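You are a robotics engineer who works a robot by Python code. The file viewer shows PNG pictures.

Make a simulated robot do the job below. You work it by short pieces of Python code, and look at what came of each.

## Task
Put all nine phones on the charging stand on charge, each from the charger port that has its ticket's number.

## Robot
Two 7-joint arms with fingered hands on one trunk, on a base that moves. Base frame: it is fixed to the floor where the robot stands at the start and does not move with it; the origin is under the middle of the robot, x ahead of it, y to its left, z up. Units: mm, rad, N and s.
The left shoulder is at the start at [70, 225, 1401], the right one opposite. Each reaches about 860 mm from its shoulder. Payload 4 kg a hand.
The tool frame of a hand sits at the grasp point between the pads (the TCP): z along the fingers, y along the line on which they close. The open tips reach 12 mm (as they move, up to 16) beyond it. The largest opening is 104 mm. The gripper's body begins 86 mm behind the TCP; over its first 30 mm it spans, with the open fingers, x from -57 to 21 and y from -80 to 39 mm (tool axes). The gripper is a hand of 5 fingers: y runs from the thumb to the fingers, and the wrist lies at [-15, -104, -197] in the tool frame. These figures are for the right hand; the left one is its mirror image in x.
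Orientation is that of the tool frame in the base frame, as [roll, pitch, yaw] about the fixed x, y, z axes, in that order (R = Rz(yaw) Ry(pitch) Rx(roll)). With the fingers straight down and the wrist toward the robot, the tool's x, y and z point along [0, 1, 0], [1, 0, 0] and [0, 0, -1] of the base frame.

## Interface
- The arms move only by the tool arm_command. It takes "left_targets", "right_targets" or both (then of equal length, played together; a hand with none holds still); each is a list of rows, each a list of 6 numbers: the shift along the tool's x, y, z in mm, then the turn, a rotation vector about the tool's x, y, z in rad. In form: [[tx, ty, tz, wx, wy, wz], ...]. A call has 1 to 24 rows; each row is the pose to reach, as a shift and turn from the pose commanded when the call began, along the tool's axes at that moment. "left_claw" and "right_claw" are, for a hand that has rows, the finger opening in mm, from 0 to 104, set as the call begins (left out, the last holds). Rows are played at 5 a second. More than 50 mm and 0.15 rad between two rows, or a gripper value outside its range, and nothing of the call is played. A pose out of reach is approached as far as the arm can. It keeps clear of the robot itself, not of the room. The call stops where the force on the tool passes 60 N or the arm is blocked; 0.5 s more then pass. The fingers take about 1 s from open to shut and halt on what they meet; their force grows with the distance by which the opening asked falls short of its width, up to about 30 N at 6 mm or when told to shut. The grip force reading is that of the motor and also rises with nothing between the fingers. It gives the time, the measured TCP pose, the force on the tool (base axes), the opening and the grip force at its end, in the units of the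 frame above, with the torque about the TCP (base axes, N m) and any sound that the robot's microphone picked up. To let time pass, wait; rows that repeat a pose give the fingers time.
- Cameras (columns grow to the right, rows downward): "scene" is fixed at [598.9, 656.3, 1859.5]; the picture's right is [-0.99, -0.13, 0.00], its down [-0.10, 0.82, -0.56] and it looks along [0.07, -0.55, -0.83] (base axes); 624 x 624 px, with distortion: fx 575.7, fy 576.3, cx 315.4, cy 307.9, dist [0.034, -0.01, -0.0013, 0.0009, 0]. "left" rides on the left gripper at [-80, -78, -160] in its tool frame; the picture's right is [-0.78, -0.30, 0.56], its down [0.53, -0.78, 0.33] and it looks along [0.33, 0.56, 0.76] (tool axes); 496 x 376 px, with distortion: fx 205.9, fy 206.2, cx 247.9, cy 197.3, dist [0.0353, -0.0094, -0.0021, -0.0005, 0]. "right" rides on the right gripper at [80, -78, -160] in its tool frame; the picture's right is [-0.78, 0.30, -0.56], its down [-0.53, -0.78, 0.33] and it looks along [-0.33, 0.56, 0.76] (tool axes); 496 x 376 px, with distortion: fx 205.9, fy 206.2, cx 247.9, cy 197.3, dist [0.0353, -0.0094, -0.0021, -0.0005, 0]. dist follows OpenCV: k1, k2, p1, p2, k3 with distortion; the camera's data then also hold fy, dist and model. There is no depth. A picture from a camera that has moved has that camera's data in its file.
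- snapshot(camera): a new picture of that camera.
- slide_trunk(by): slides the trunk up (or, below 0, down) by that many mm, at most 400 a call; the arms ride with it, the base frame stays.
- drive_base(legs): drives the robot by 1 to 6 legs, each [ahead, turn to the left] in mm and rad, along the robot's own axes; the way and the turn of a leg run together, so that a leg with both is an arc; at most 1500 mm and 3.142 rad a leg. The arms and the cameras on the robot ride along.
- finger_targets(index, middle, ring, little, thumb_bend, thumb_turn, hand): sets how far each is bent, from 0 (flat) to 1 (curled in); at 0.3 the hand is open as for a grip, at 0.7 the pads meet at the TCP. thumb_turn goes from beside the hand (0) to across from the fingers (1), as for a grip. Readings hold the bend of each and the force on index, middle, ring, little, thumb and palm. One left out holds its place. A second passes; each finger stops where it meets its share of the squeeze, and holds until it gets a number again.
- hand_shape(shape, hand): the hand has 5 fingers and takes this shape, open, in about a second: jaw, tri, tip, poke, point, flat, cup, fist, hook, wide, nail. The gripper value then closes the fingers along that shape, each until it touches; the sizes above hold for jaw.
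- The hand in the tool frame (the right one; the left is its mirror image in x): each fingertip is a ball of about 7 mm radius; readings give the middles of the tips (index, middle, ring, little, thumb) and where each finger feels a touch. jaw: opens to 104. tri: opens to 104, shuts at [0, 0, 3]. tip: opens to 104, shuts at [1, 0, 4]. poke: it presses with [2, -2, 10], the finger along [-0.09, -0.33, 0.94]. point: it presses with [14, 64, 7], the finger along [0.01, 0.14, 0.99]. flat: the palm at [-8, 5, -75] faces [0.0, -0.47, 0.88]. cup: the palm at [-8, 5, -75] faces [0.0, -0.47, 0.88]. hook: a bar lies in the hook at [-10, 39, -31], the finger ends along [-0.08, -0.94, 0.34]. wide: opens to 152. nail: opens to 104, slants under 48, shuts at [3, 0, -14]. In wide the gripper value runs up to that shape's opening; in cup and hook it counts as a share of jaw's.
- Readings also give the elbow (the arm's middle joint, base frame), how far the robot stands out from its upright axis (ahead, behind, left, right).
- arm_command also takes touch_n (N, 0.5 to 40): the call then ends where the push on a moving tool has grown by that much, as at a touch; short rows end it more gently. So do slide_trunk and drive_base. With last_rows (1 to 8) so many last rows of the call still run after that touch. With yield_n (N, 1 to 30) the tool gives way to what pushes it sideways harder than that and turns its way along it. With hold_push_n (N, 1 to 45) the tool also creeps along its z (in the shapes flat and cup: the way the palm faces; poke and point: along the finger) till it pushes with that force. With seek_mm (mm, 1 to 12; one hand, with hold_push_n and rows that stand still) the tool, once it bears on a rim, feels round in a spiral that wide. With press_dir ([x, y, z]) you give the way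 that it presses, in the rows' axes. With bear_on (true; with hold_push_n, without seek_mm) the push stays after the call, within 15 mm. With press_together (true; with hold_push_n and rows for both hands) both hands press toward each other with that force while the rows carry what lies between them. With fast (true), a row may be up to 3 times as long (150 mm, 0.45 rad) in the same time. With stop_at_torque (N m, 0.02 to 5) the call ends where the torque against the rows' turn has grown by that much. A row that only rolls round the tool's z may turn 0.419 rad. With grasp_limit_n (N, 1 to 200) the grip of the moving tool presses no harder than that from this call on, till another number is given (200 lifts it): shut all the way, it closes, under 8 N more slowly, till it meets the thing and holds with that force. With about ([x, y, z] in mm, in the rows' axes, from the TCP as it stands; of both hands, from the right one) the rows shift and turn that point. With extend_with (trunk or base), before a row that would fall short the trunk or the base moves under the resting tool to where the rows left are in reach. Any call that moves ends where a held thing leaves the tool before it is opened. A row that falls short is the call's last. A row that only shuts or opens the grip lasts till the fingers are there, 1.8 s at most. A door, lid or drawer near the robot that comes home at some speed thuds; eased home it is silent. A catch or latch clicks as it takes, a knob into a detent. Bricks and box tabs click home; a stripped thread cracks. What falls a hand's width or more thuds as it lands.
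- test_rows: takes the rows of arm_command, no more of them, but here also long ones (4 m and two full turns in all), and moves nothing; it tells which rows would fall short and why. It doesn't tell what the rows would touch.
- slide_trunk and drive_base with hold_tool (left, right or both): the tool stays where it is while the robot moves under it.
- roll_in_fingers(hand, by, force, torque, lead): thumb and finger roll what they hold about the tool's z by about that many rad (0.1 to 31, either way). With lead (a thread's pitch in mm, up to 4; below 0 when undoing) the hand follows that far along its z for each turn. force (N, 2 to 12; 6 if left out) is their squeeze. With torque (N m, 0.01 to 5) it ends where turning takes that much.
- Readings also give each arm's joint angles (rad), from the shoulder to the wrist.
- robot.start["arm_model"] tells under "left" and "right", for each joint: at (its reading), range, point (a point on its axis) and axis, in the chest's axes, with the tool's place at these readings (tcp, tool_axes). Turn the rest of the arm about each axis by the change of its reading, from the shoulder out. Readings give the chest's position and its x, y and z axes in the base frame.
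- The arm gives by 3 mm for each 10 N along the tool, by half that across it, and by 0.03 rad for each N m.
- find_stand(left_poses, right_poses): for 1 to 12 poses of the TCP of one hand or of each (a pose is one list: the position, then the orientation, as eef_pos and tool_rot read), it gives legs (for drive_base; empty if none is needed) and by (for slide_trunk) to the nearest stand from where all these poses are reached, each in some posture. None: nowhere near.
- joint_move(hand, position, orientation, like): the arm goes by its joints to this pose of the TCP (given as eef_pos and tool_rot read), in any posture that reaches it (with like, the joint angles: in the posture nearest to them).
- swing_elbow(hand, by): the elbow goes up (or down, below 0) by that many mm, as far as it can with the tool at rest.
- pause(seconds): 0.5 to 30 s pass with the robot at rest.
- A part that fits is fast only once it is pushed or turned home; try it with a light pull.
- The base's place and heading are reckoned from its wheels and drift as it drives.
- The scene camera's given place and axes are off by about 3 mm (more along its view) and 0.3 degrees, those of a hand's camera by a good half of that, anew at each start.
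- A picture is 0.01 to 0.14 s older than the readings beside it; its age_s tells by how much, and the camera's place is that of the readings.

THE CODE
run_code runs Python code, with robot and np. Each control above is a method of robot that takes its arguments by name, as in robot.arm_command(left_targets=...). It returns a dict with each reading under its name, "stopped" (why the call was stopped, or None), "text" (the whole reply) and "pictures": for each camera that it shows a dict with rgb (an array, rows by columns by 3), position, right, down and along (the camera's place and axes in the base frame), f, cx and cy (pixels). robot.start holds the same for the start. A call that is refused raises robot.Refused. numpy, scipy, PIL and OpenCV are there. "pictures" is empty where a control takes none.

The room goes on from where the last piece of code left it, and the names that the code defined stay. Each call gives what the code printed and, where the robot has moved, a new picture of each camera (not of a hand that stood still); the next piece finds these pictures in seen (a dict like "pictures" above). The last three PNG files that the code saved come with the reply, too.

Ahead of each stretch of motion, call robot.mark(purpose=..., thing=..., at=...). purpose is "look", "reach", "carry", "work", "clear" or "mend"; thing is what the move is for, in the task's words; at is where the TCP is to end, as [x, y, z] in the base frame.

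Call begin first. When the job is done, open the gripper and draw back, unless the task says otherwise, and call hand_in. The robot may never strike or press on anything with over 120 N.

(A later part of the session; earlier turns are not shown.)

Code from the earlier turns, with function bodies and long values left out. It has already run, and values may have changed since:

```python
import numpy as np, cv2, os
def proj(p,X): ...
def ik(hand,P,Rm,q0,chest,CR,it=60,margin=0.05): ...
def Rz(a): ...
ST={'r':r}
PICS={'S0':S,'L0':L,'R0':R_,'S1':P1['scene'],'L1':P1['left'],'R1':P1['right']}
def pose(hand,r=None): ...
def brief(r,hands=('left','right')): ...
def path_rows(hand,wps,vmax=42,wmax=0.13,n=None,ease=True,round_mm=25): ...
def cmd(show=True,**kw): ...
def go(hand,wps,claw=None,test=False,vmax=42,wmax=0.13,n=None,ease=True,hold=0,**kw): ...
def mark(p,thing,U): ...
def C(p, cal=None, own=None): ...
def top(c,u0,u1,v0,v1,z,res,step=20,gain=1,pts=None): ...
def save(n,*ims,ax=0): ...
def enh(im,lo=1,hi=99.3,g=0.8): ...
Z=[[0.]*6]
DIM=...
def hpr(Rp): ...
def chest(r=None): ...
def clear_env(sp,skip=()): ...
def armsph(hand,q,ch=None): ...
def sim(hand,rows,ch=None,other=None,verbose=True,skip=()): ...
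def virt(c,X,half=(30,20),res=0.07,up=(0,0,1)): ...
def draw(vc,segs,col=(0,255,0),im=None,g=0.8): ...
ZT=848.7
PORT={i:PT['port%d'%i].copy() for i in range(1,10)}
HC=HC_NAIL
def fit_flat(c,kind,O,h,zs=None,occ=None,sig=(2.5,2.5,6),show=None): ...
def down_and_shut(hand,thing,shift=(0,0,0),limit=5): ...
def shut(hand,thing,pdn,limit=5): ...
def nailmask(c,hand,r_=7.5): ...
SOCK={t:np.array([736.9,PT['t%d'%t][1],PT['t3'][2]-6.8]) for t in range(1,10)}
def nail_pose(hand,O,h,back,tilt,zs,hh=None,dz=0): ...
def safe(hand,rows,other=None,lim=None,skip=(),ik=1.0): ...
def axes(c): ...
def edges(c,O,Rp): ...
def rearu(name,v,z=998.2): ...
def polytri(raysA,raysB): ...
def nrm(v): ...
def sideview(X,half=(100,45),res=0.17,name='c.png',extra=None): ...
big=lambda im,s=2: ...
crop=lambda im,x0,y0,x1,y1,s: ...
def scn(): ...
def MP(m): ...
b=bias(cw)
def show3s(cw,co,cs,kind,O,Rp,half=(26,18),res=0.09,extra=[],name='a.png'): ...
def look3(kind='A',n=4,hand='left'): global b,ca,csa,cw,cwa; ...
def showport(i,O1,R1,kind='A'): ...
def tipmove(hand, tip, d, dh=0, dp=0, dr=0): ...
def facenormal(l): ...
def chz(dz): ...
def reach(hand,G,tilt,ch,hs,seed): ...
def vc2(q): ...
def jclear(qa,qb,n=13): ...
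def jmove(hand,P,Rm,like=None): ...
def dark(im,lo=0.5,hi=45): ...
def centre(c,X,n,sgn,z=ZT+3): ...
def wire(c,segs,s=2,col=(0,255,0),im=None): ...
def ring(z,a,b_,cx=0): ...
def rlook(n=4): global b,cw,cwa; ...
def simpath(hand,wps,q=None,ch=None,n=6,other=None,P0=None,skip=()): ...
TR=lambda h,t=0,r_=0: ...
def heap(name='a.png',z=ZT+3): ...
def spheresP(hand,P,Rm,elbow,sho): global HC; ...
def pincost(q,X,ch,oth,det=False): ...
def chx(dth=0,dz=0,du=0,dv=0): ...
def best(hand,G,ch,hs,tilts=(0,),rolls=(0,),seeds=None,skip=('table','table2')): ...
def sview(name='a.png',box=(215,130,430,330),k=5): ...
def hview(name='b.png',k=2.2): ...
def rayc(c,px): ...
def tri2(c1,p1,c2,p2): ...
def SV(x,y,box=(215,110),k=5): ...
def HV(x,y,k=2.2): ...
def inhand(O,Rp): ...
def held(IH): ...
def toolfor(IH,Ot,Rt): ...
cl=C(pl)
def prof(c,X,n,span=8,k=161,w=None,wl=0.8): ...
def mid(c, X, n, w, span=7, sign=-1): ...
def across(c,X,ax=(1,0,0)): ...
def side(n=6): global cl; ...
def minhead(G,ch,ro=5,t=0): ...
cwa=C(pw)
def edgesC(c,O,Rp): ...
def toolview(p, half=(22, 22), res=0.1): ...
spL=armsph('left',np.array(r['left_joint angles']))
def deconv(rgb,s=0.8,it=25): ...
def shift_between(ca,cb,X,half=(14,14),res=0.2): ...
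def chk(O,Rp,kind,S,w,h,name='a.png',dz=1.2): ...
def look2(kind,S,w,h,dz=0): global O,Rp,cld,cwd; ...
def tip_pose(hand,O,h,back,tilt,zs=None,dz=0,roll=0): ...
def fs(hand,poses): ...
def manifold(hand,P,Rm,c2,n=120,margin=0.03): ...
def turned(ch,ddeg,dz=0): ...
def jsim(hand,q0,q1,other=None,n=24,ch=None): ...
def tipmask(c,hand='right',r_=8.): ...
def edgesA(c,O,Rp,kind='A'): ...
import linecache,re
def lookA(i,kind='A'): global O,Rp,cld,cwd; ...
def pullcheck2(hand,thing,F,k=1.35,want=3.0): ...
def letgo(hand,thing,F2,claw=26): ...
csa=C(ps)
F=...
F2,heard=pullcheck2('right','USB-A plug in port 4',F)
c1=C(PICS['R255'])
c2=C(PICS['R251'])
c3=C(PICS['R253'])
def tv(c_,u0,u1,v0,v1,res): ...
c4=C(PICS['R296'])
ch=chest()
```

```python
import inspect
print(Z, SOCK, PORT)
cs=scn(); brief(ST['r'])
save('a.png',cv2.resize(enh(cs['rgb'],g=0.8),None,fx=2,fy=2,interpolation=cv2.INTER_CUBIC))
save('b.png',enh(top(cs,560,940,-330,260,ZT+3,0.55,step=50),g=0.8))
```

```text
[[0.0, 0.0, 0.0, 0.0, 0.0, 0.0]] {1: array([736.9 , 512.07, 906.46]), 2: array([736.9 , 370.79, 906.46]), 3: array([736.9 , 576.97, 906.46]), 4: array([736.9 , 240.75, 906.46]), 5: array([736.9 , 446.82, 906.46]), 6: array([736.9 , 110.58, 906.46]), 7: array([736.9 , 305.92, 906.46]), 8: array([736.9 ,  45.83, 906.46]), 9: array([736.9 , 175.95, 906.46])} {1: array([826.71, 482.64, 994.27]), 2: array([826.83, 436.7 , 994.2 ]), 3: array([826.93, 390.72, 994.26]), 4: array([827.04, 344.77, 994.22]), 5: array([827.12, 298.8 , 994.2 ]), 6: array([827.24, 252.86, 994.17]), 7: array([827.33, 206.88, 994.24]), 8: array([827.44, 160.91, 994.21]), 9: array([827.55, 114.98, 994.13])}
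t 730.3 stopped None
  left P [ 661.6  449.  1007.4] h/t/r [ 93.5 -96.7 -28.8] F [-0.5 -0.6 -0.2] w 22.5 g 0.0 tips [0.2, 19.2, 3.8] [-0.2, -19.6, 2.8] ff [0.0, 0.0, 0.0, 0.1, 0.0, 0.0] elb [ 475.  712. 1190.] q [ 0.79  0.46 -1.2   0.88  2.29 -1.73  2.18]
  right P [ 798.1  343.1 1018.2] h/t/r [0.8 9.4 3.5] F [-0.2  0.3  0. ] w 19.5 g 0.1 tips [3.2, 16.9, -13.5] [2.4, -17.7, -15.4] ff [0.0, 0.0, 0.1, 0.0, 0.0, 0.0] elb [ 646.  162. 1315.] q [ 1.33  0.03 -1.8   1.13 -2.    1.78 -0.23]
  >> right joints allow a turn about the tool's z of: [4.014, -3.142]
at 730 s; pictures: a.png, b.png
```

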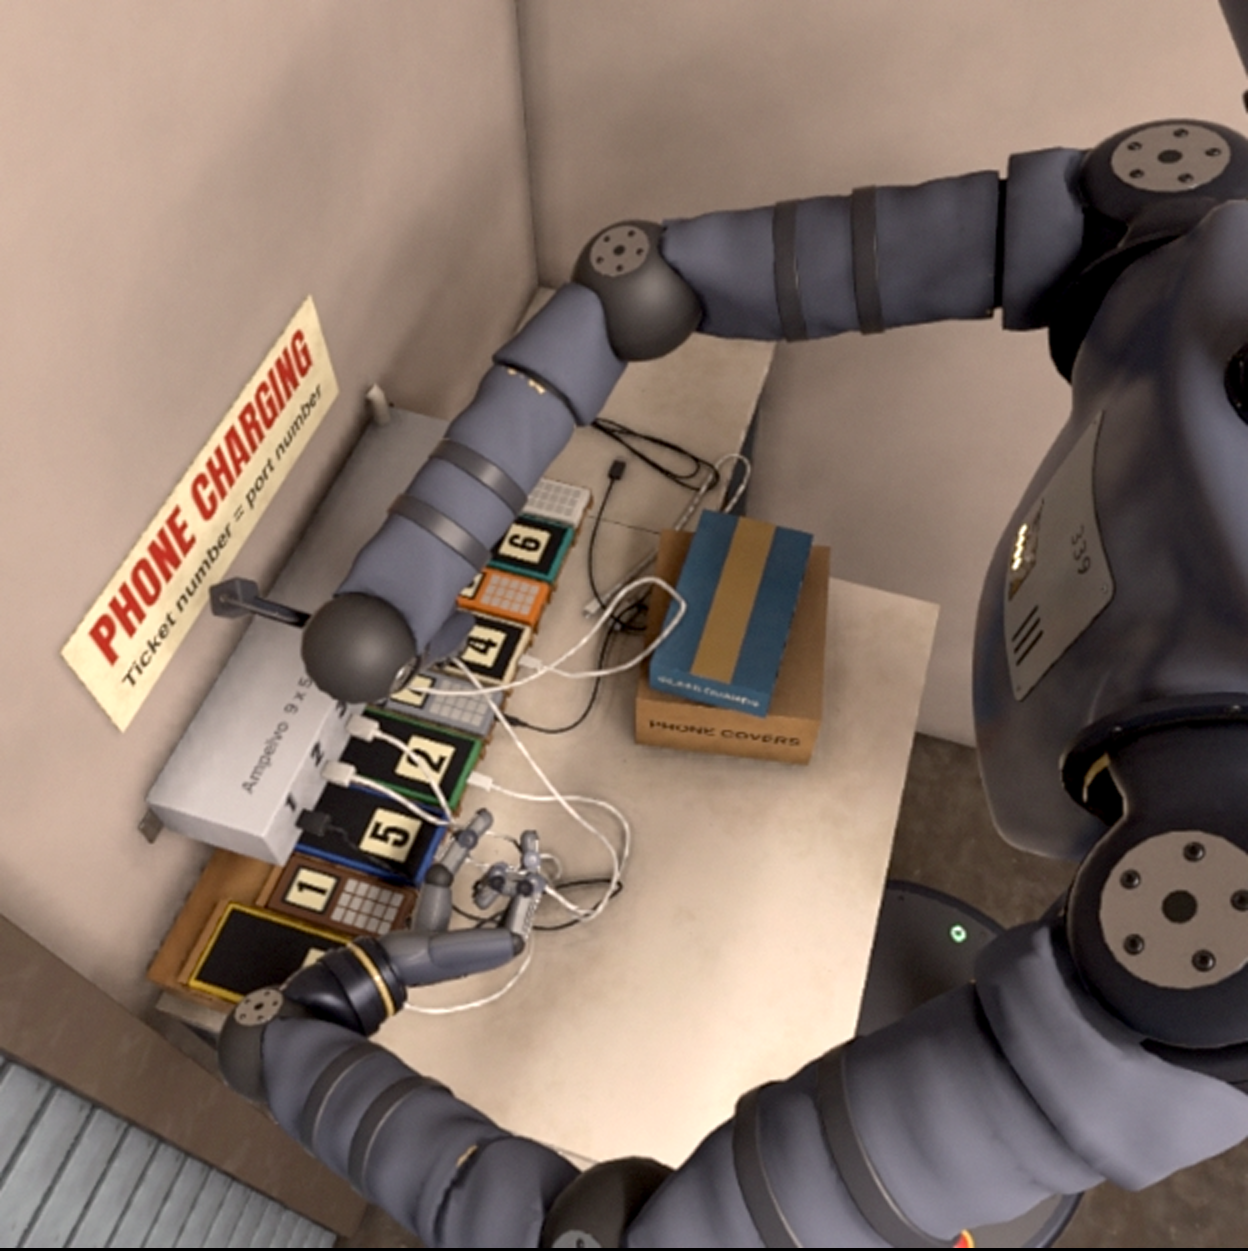

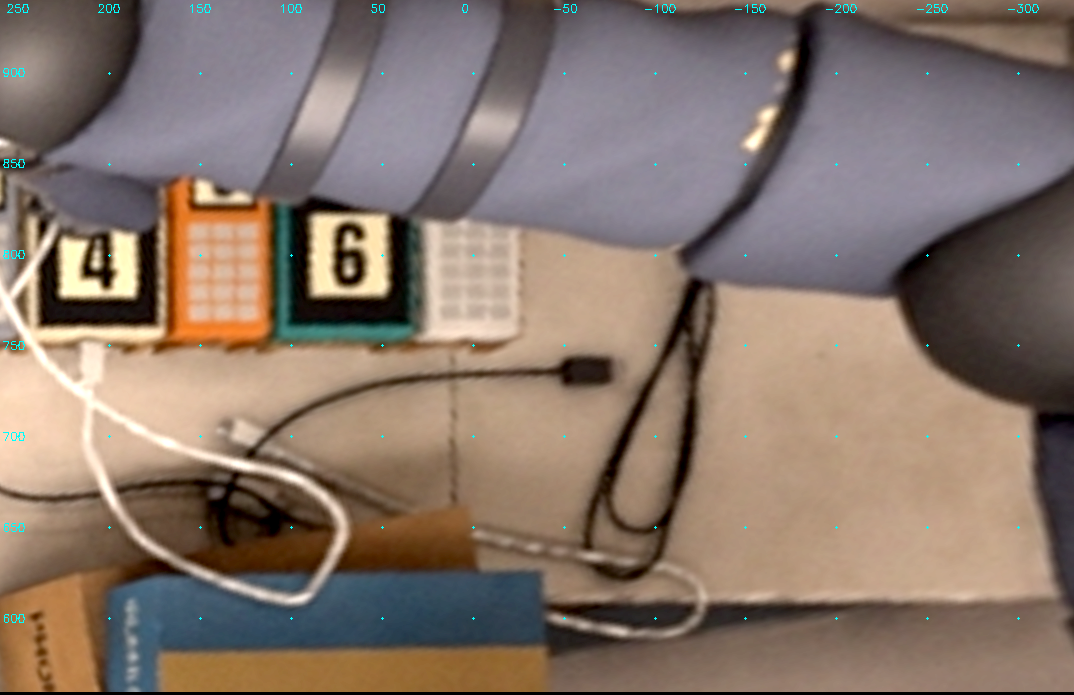

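```python
O=np.array([879,-84,ZT+3.9]); h=26
Ph,Rh=nail_pose('right',O,h,12.5,10,ZT,dz=26)
print(Ph)
wps=[((785,320,1052),TR(2,9,2)),((775,200,1062),TR(6,10,0)),((790,40,1040),TR(14,10,0)),((840,-70,960),TR(24,10,0)),(Ph+[0,0,25],Rh),(Ph,Rh)]
rows=path_rows('right',wps,vmax=44)
print(len(rows)); sim('right',rows,other=spL); print(robot.test_rows(right_targets=rows)['text'])
```

```text
[868.57 -90.53 869.17]
15
right 15 rows; q [ 1.15  0.78 -2.09  1.03 -2.39  0.79 -0.83] {'table2': (25.3, 14), 'stand': (42.6, 14), 'charger': (28.5, 0), 'wall': (26.0, 14), 'cordsD': (41.1, 0), 'ikerr': (-0.1, 13)}
every row is in reach
right fingertips at the last pose, as now bent (base frame): [[841.0, -267.0, 884.0], [819.0, -251.0, 916.0], [801.0, -253.0, 922.0], [789.0, -255.0, 927.0], [832.0, -233.0, 885.0]]
at 730 s; pictures: scene
```

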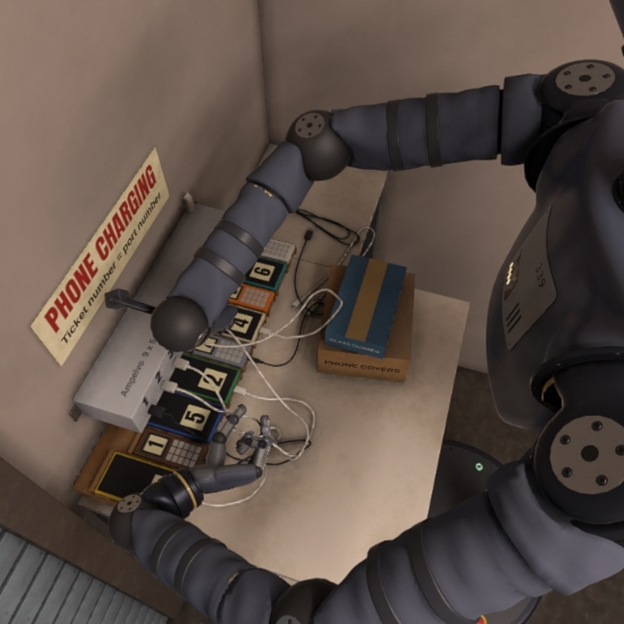

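```python
wps=[((794,341,1040),TR(1,9,3)),((780,300,1060),TR(3,9,2))]+wps[1:]
rows=safe('right',path_rows('right',wps,vmax=44),spL)
mark('reach','barrel plug for phone 9',Ph)
r=cmd(right_targets=rows,right_claw=20.)
rlook(6); cs=scn()
hview('a.png'); save('b.png',enh(top(cwa,780,935,-190,-30,ZT+4,0.2,step=20),g=0.7)); sview('c.png',box=(150,150,400,480),k=3)
```

```text
right 15 rows; q [ 1.15  0.78 -2.08  1.03 -2.39  0.79 -0.83] {'table2': (25.3, 14), 'stand': (42.6, 14), 'charger': (28.0, 0), 'wall': (26.0, 14), 'ikerr': (-0.1, 13)}
t 733.8 stopped None
  right P [868.4 -90.1 868.4] h/t/r [26.2 10.1  0.1] F [-0.2  0.1  1.1] w 19.4 g 0.0 tips [3.2, 16.9, -13.5] [2.4, -17.7, -15.4] ff [0.0, 0.0, 0.0, 0.0, 0.0, 0.0] elb [ 579.  -81. 1290.] q [ 1.16  0.78 -2.1   1.05 -2.39  0.79 -0.82]
  >> right joints allow a turn about the tool's z of: [0.873, -0.524]
bias [ 0.3  1.  -0.6]
at 734 s; pictures: scene, right, a.png, b.png, c.png
```

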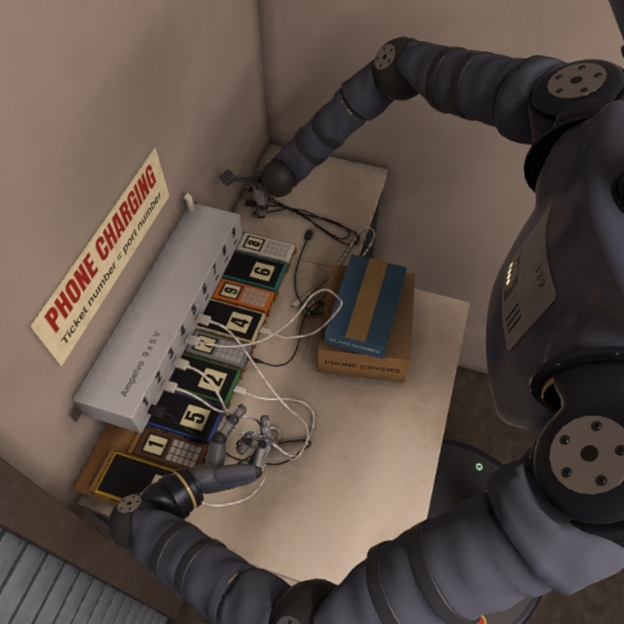

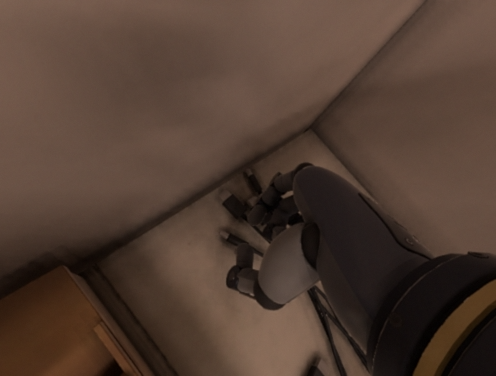

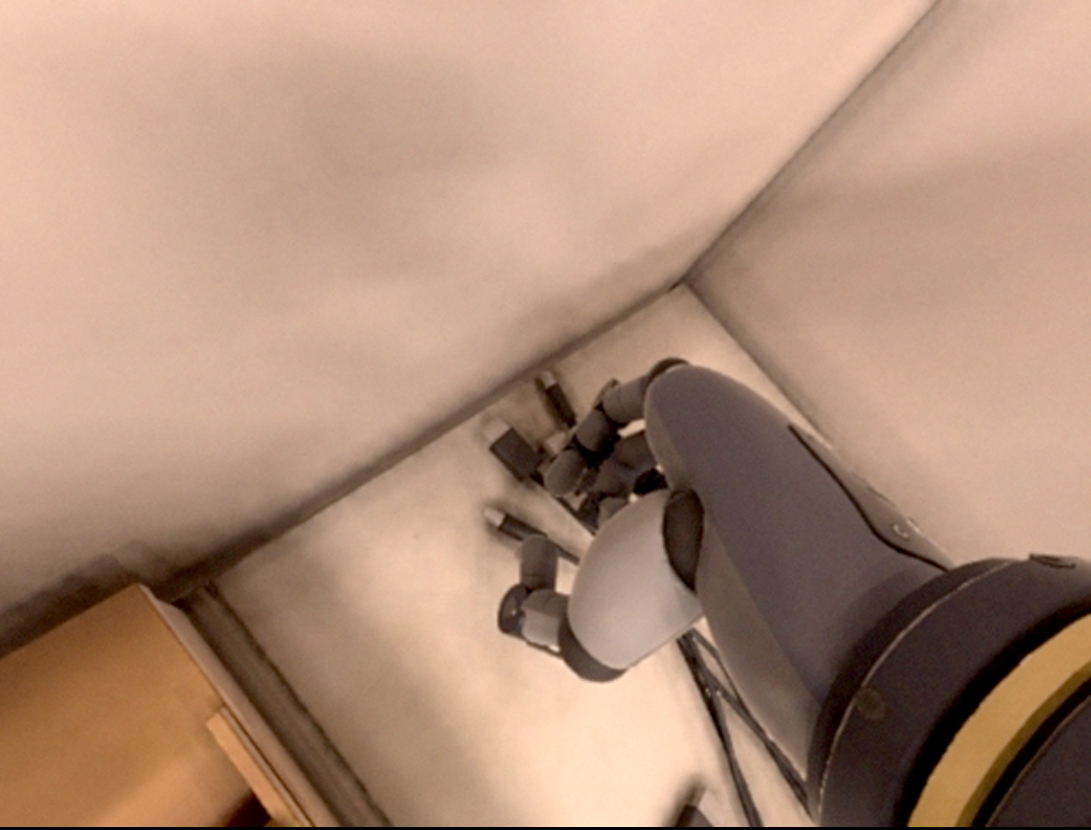

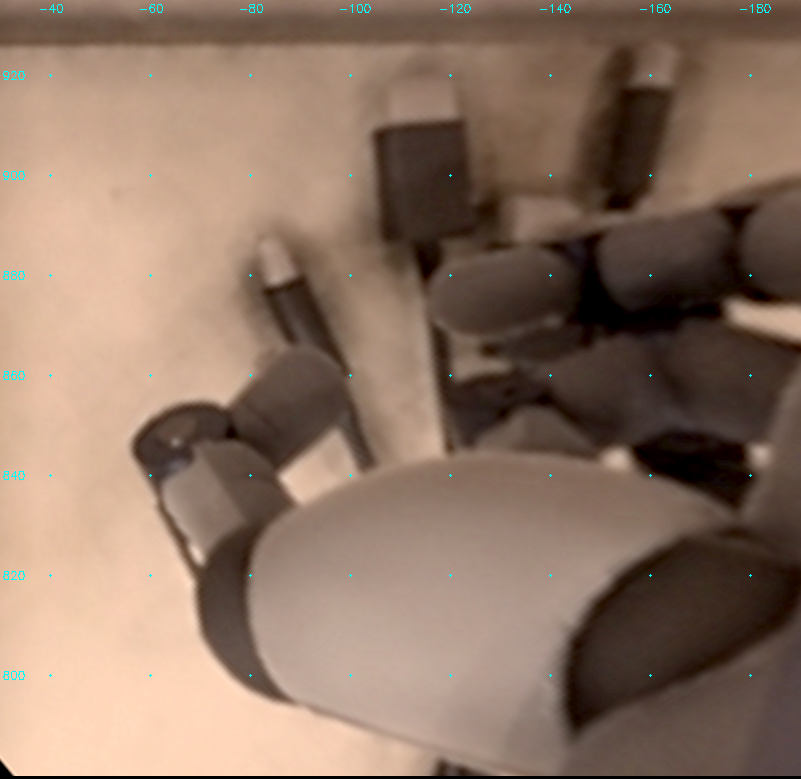

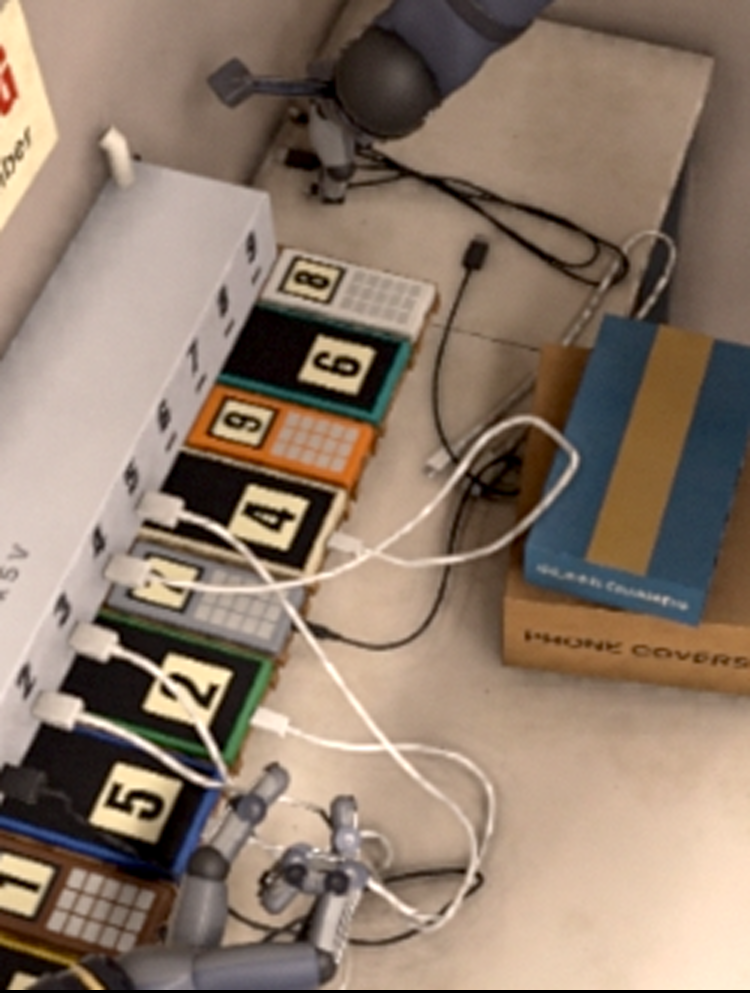

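```python
O,Rp=fit_flat(cwa,'B',np.array([879,-86,ZT+3.9]),24,occ=nailmask(cwa,'right',8.5)); print(O,hpr(Rp))
OA1,RA1=fit_flat(cwa,'K',np.array([910,-113,ZT+3.9]),3,occ=nailmask(cwa,'right',8.5)); print(OA1,hpr(RA1))
r=ST['r']; print(r['right_fingertips']); print(HC)
def overlay(c,box,res,Pg,Rg,extra=()):
    u0,u1,v0,v1=box; im=np.ascontiguousarray(enh(top(c,u0,u1,v0,v1,ZT+4,res,step=10),g=0.7)); t=np.array(ST['r']['right_fingertips'])
    px=lambda q:(int(round((v1-q[1])/res)),int(round((u1-q[0])/res)))
    for i,s in((0,1),(4,-1)):
        a=Pg+Rg@t[i]; k=Pg+Rg@(t[i]+[0,s*22,-5]); print(i,a.round(1),k.round(1))
        cv2.circle(im,px(a),int(7/res),(0,255,0),1); cv2.circle(im,px(k),int(8/res),(255,255,0),1)
    for i in(1,2,3):
        a=Pg+Rg@t[i]; print(i,a.round(1)); cv2.circle(im,px(a),int(7/res),(0,120,255),1)
    for kind,O_,R_ in extra:
        L,w,_=DIM[kind]['body']; q=[O_+R_@np.array(x) for x in([0,w/2,0],[0,-w/2,0],[-L,-w/2,0],[-L,w/2,0])]
        cv2.polylines(im,[np.array([px(x) for x in q])],True,(255,0,0),1)
    return im
Pg,Rg=nail_pose('right',O,hpr(Rp)[0],12.5,10,ZT,dz=0)
save('a.png',overlay(cwa,(830,930,-160,-50),0.12,Pg,Rg,[('B',O,Rp),('K',OA1,RA1)]))
```

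```text
fit [878.93 -85.95 852.55  29.98   0.     0.  ] sd [0.13 0.12 0.02 0.84 0.05 0.05] rms 3.0
[878.93 -85.95 852.55] [29.98 -0.    0.  ]
 fit [ 910.84 -113.55  852.4     5.31   -0.     -0.  ] sd [0.1  0.17 0.02 0.63 0.05 0.05] rms 2.0
[ 910.84 -113.55  852.4 ] [ 5.31 -0.    0.  ]
[[3.2, 16.9, -13.5], [-8.2, -4.0, -47.7], [-25.0, -6.8, -55.9], [-35.9, -9.0, -61.7], [2.4, -17.7, -15.4]]
[((-15, -104, -197), (-15, -104, -197), 50), ((-15, -104, -197), (-15, -50, -125), 42), ((0, -35, -110), (8, 22, -68), 20), ((-35, -35, -110), (-42, 22, -72), 18), ((-18, -35, -110), (-18, 22, -70), 20), ((10, 25, -65), (5, 42, -35), 12), ((5, 42, -35), (2, 14, -14), 9), ((-10, 25, -65), (-10, 20, -28), 11), ((-27, 25, -65), (-27, 18, -33), 11), ((-44, 25, -70), (-42, 14, -42), 10), ((3, -35, -95), (2, -45, -45), 19), ((2, -45, -45), (1, -40, -20), 12), ((1, -40, -20), (1, -15, -15), 9), ((83, -84, -168), (83, -84, -168), 25), ((83, -84, -168), (15, -85, -172), 11)]
0 [ 878.1 -107.4  857. ] [ 888.4 -126.9  861.9]
4 [859.9 -78.  858.8] [848.1 -59.4 863.7]
1 [852.8 -97.9 888.7]
2 [ 835.8 -104.5  893.9]
3 [ 824.6 -108.4  897.7]
at 734 s; pictures: a.png
```

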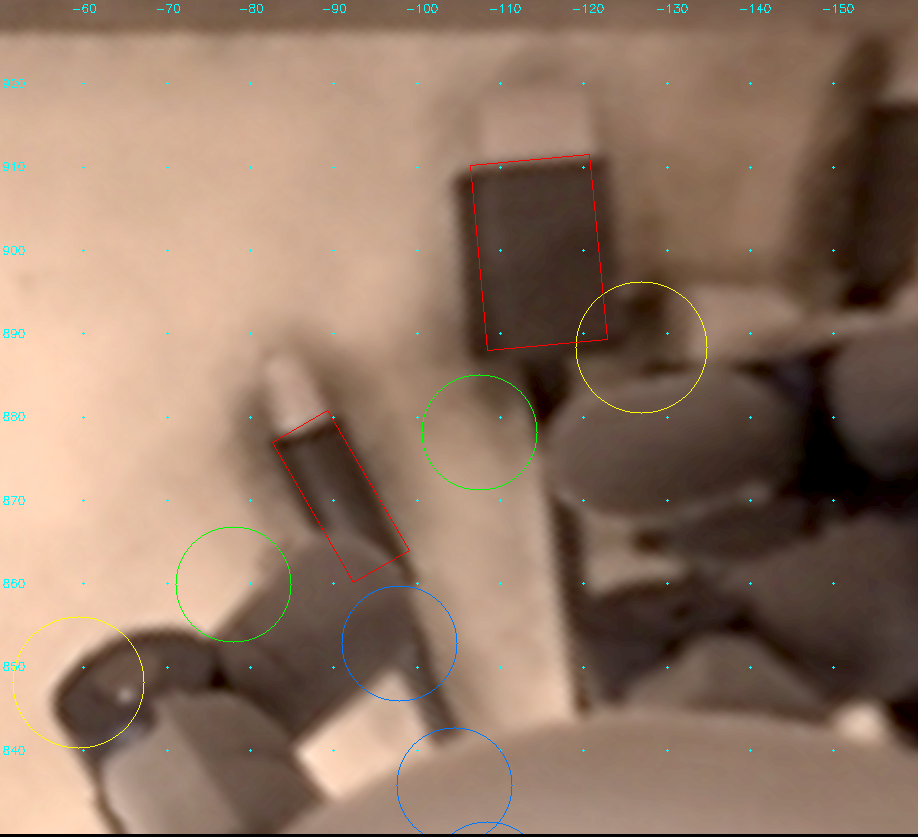

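```python
hB=28.
Pg,Rg=nail_pose('right',O+b,hB,14,10,ZT,hh=25.5,dz=8); Pg=Pg+Rz(hB)[:,1]*1.0
mark('reach','barrel plug for phone 9',Pg)
r=go('right',[(Pg+[0,0,5],Rg),(Pg,Rg)],claw=15.,n=4,hold=1,touch_n=2.5)
rlook(8)
O2,Rp2=fit_flat(cwa,'B',O,28,occ=nailmask(cwa,'right',8.5)); print(O2,hpr(Rp2))
P,Rm=pose('right')
save('a.png',overlay(cwa,(830,930,-160,-50),0.12,P-b-[0,0,8],Rm,[('B',O2,Rp2),('K',OA1,RA1)]))
```

```text
t 735.1 stopped None
  right P [866.4 -91.1 851.8] h/t/r [25.2 10.   0.1] F [-0.1 -0.1  0.3] w 15.7 g 0.1 tips [2.9, 15.1, -14.2] [2.4, -15.7, -15.3] ff [0.0, 0.1, 0.0, 0.0, 0.0, 0.0] elb [ 582.  -72. 1276.] q [ 1.12  0.74 -2.1   0.97 -2.38  0.77 -0.81]
  >> right joints allow a turn about the tool's z of: [0.698, -0.524]
bias [-0.2  0.6 -0.5]
 fit [878.95 -85.48 852.55  28.24  -0.     0.  ] sd [0.09 0.1  0.02 0.55 0.05 0.05] rms 2.9
[878.95 -85.48 852.55] [28.24 -0.    0.  ]
0 [ 873.4 -105.2  858.8] [ 881.9 -125.5  863.6]
4 [859.6 -77.7 859.9] [849.5 -58.1 864.8]
1 [850.6 -94.  889.3]
2 [833.5 -99.9 894. ]
3 [ 821.6 -104.3  899. ]
at 735 s; pictures: scene, right, a.png
```

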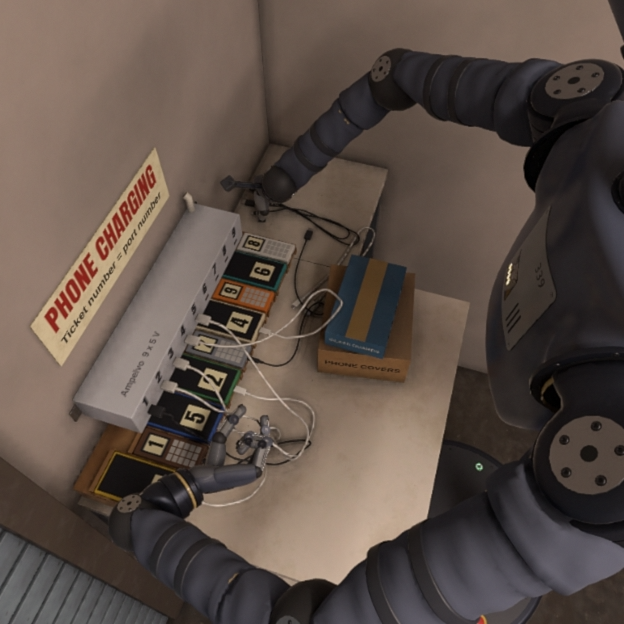

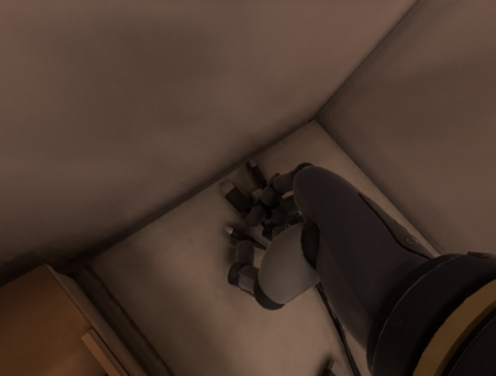

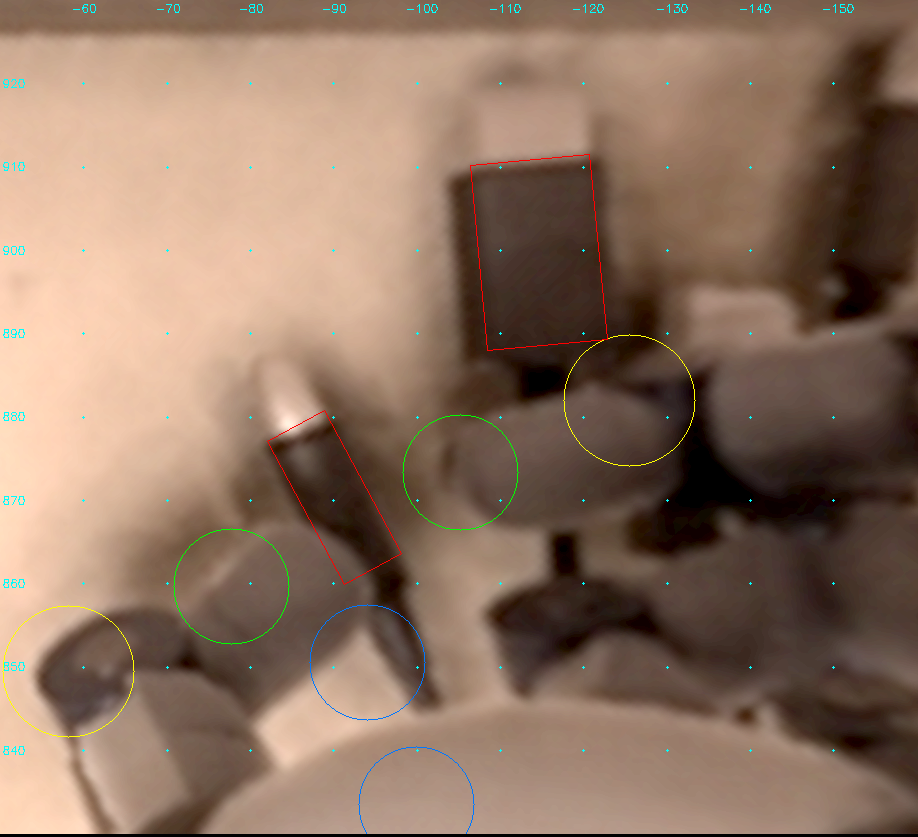

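```python
P,Rm=pose('right'); mark('reach','barrel plug for phone 9',P-[0,0,9])
pdn=down_and_shut('right','barrel plug for phone 9',shift=(0,0.3,-4.5))
```

```text
down [867.3 -92.4 843.4] Fz [-0.29, -0.38, 1.27] ff [3.3, 0.0, 0.0, 0.0, 0.1, 0.1] touch {0: [3.4, 26.7, -10.4]} z [np.float64(854.3)]
at 736 s; pictures: scene, right
```

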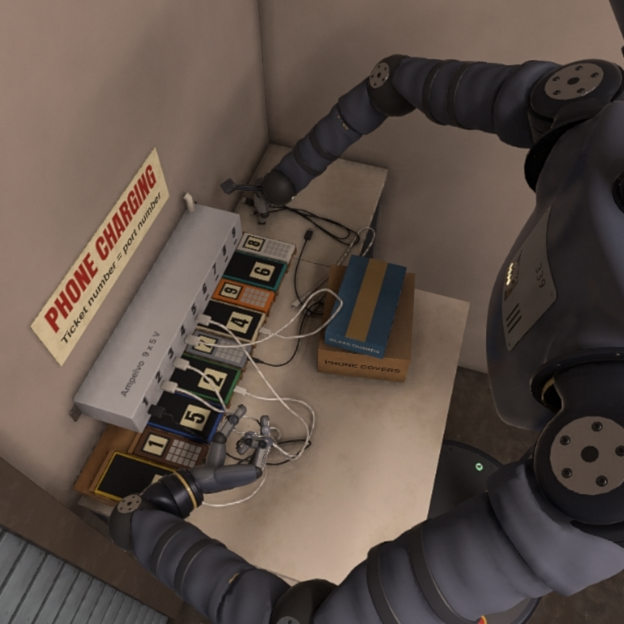

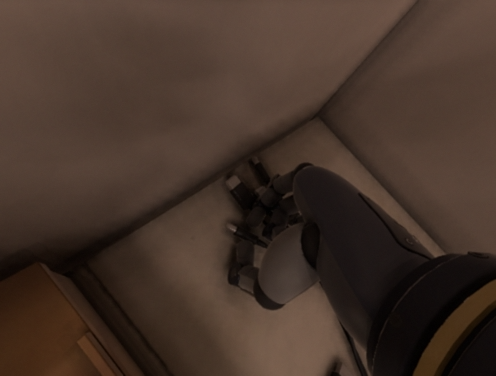

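```python
rlook(8); P,Rm=pose('right'); print(P,b,ST['r']['right_fingertips'])
O2,Rp2=fit_flat(cwa,'B',O2,28,occ=nailmask(cwa,'right',8.5)); print(O2,hpr(Rp2))
v=virt(cwa,O2-[6,6,0],(40,35),0.08,up=(1,0,0))
save('a.png',overlay(cwa,(830,930,-160,-50),0.12,P-b,Rm,[('B',O2,Rp2),('K',OA1,RA1)])); save('b.png',draw(v,[]))
```

```text
bias [-0.1 -0.1  0.1]
[867.33 -92.36 843.4 ] [-0.06 -0.09  0.07] [[2.3, 13.9, -13.8], [-7.4, -4.8, -46.9], [-24.3, -6.8, -54.7], [-35.9, -7.9, -61.8], [2.4, -15.7, -15.3]]
 fit [878.76 -85.11 852.55  26.9    0.     0.  ] sd [0.09 0.08 0.02 0.41 0.05 0.05] rms 3.7
[878.76 -85.11 852.55] [26.9 -0.   0. ]
0 [ 873.2 -104.9  857.4] [ 881.7 -125.1  862.3]
4 [860.4 -78.1 858.8] [850.3 -58.6 863.6]
1 [851.3 -94.4 888.2]
2 [ 834.2 -100.2  893. ]
3 [ 822.3 -104.6  898. ]
at 736 s; pictures: a.png, b.png
```

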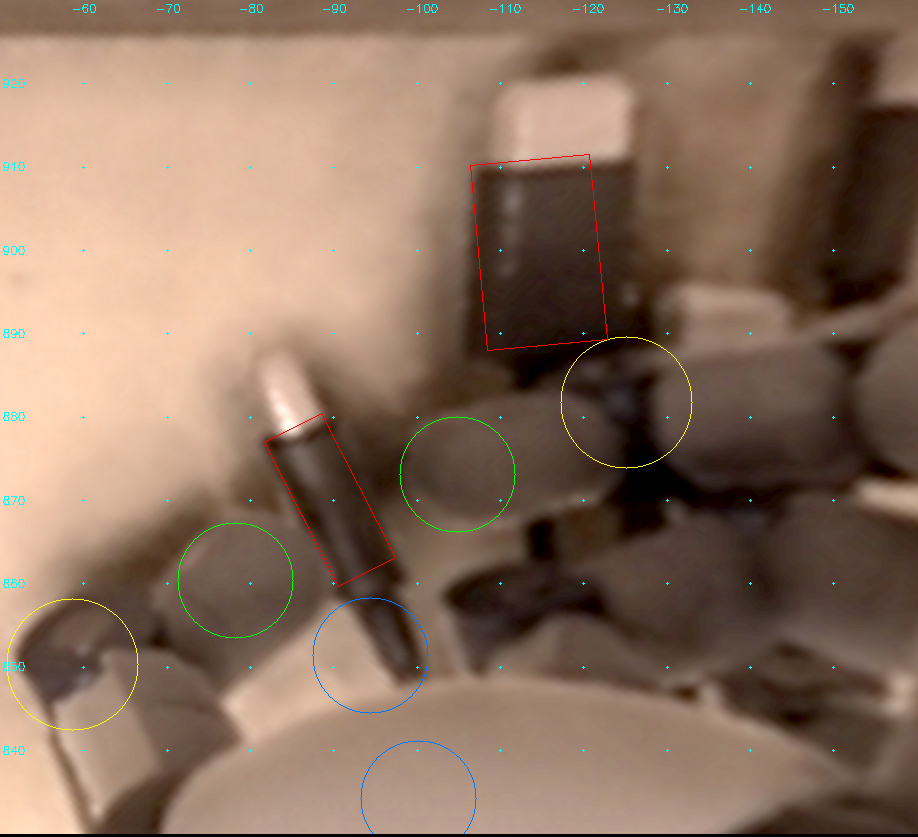

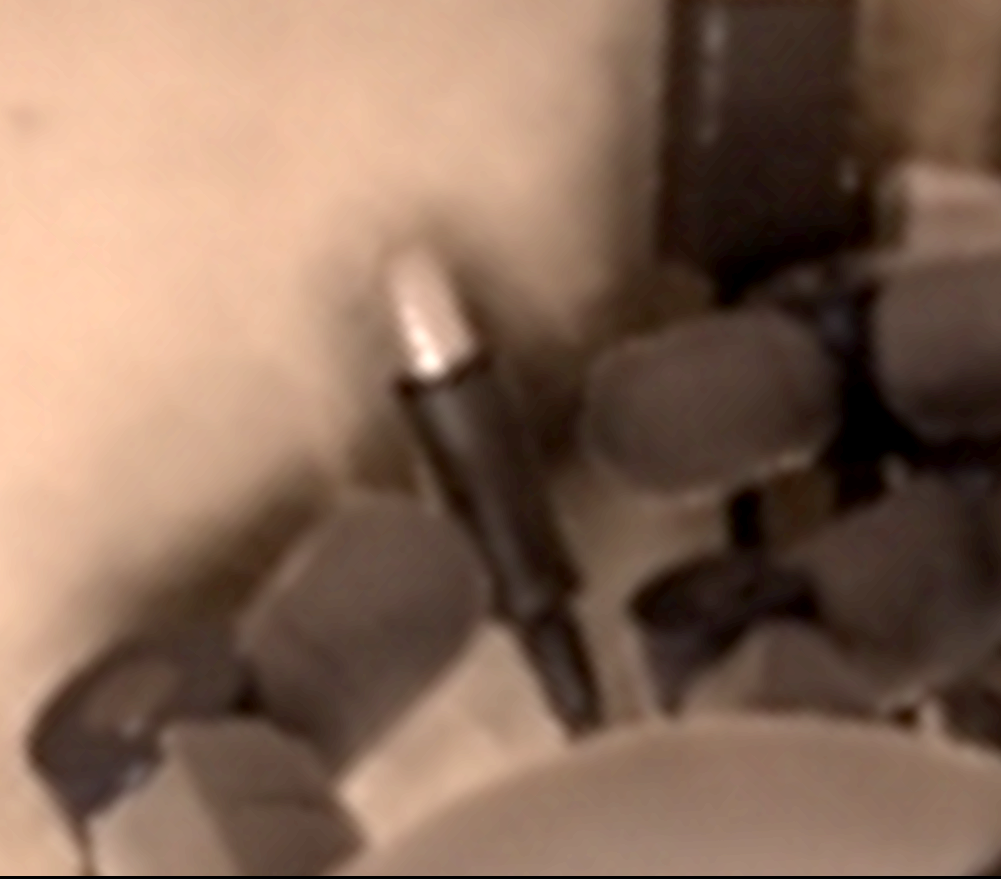

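```python
pdn=down_and_shut('right','barrel plug for phone 9',shift=Rz(27)[:,1]*2.2)
shut('right','barrel plug for phone 9',pdn,limit=5)
P,Rm=pose('right'); t=np.array(ST['r']['right_fingertips']); print((P+Rm@t[0]).round(1),(P+Rm@t[4]).round(1))
rlook(8); v=virt(cwa,O2-[6,6,0],(40,35),0.08,up=(1,0,0)); save('b.png',draw(v,[]))
```

```text
down [865.4 -88.8 843. ] Fz [-0.55, -0.3, 2.84] ff [2.1, 0.1, 0.0, 0.0, 0.0, 0.0] touch {0: [3.2, 29.9, -9.7]} z [np.float64(853.2)]
 shut [865.8 -88.9 842.8] w 5.4 ff [5.5, 0.1, 0.0, 0.0, 2.9, 0.0] tips [4.0, 8.9, -14.3] [2.2, -10.7, -16.5] touch {0: [3.8, 3.1, -13.1], 4: [1.8, -4.7, -14.8]}
[871.  -96.3 857.6] [860.7 -79.5 859.4]
bias [-0.3  0.7  0.1]
at 740 s; pictures: scene, right, b.png
```

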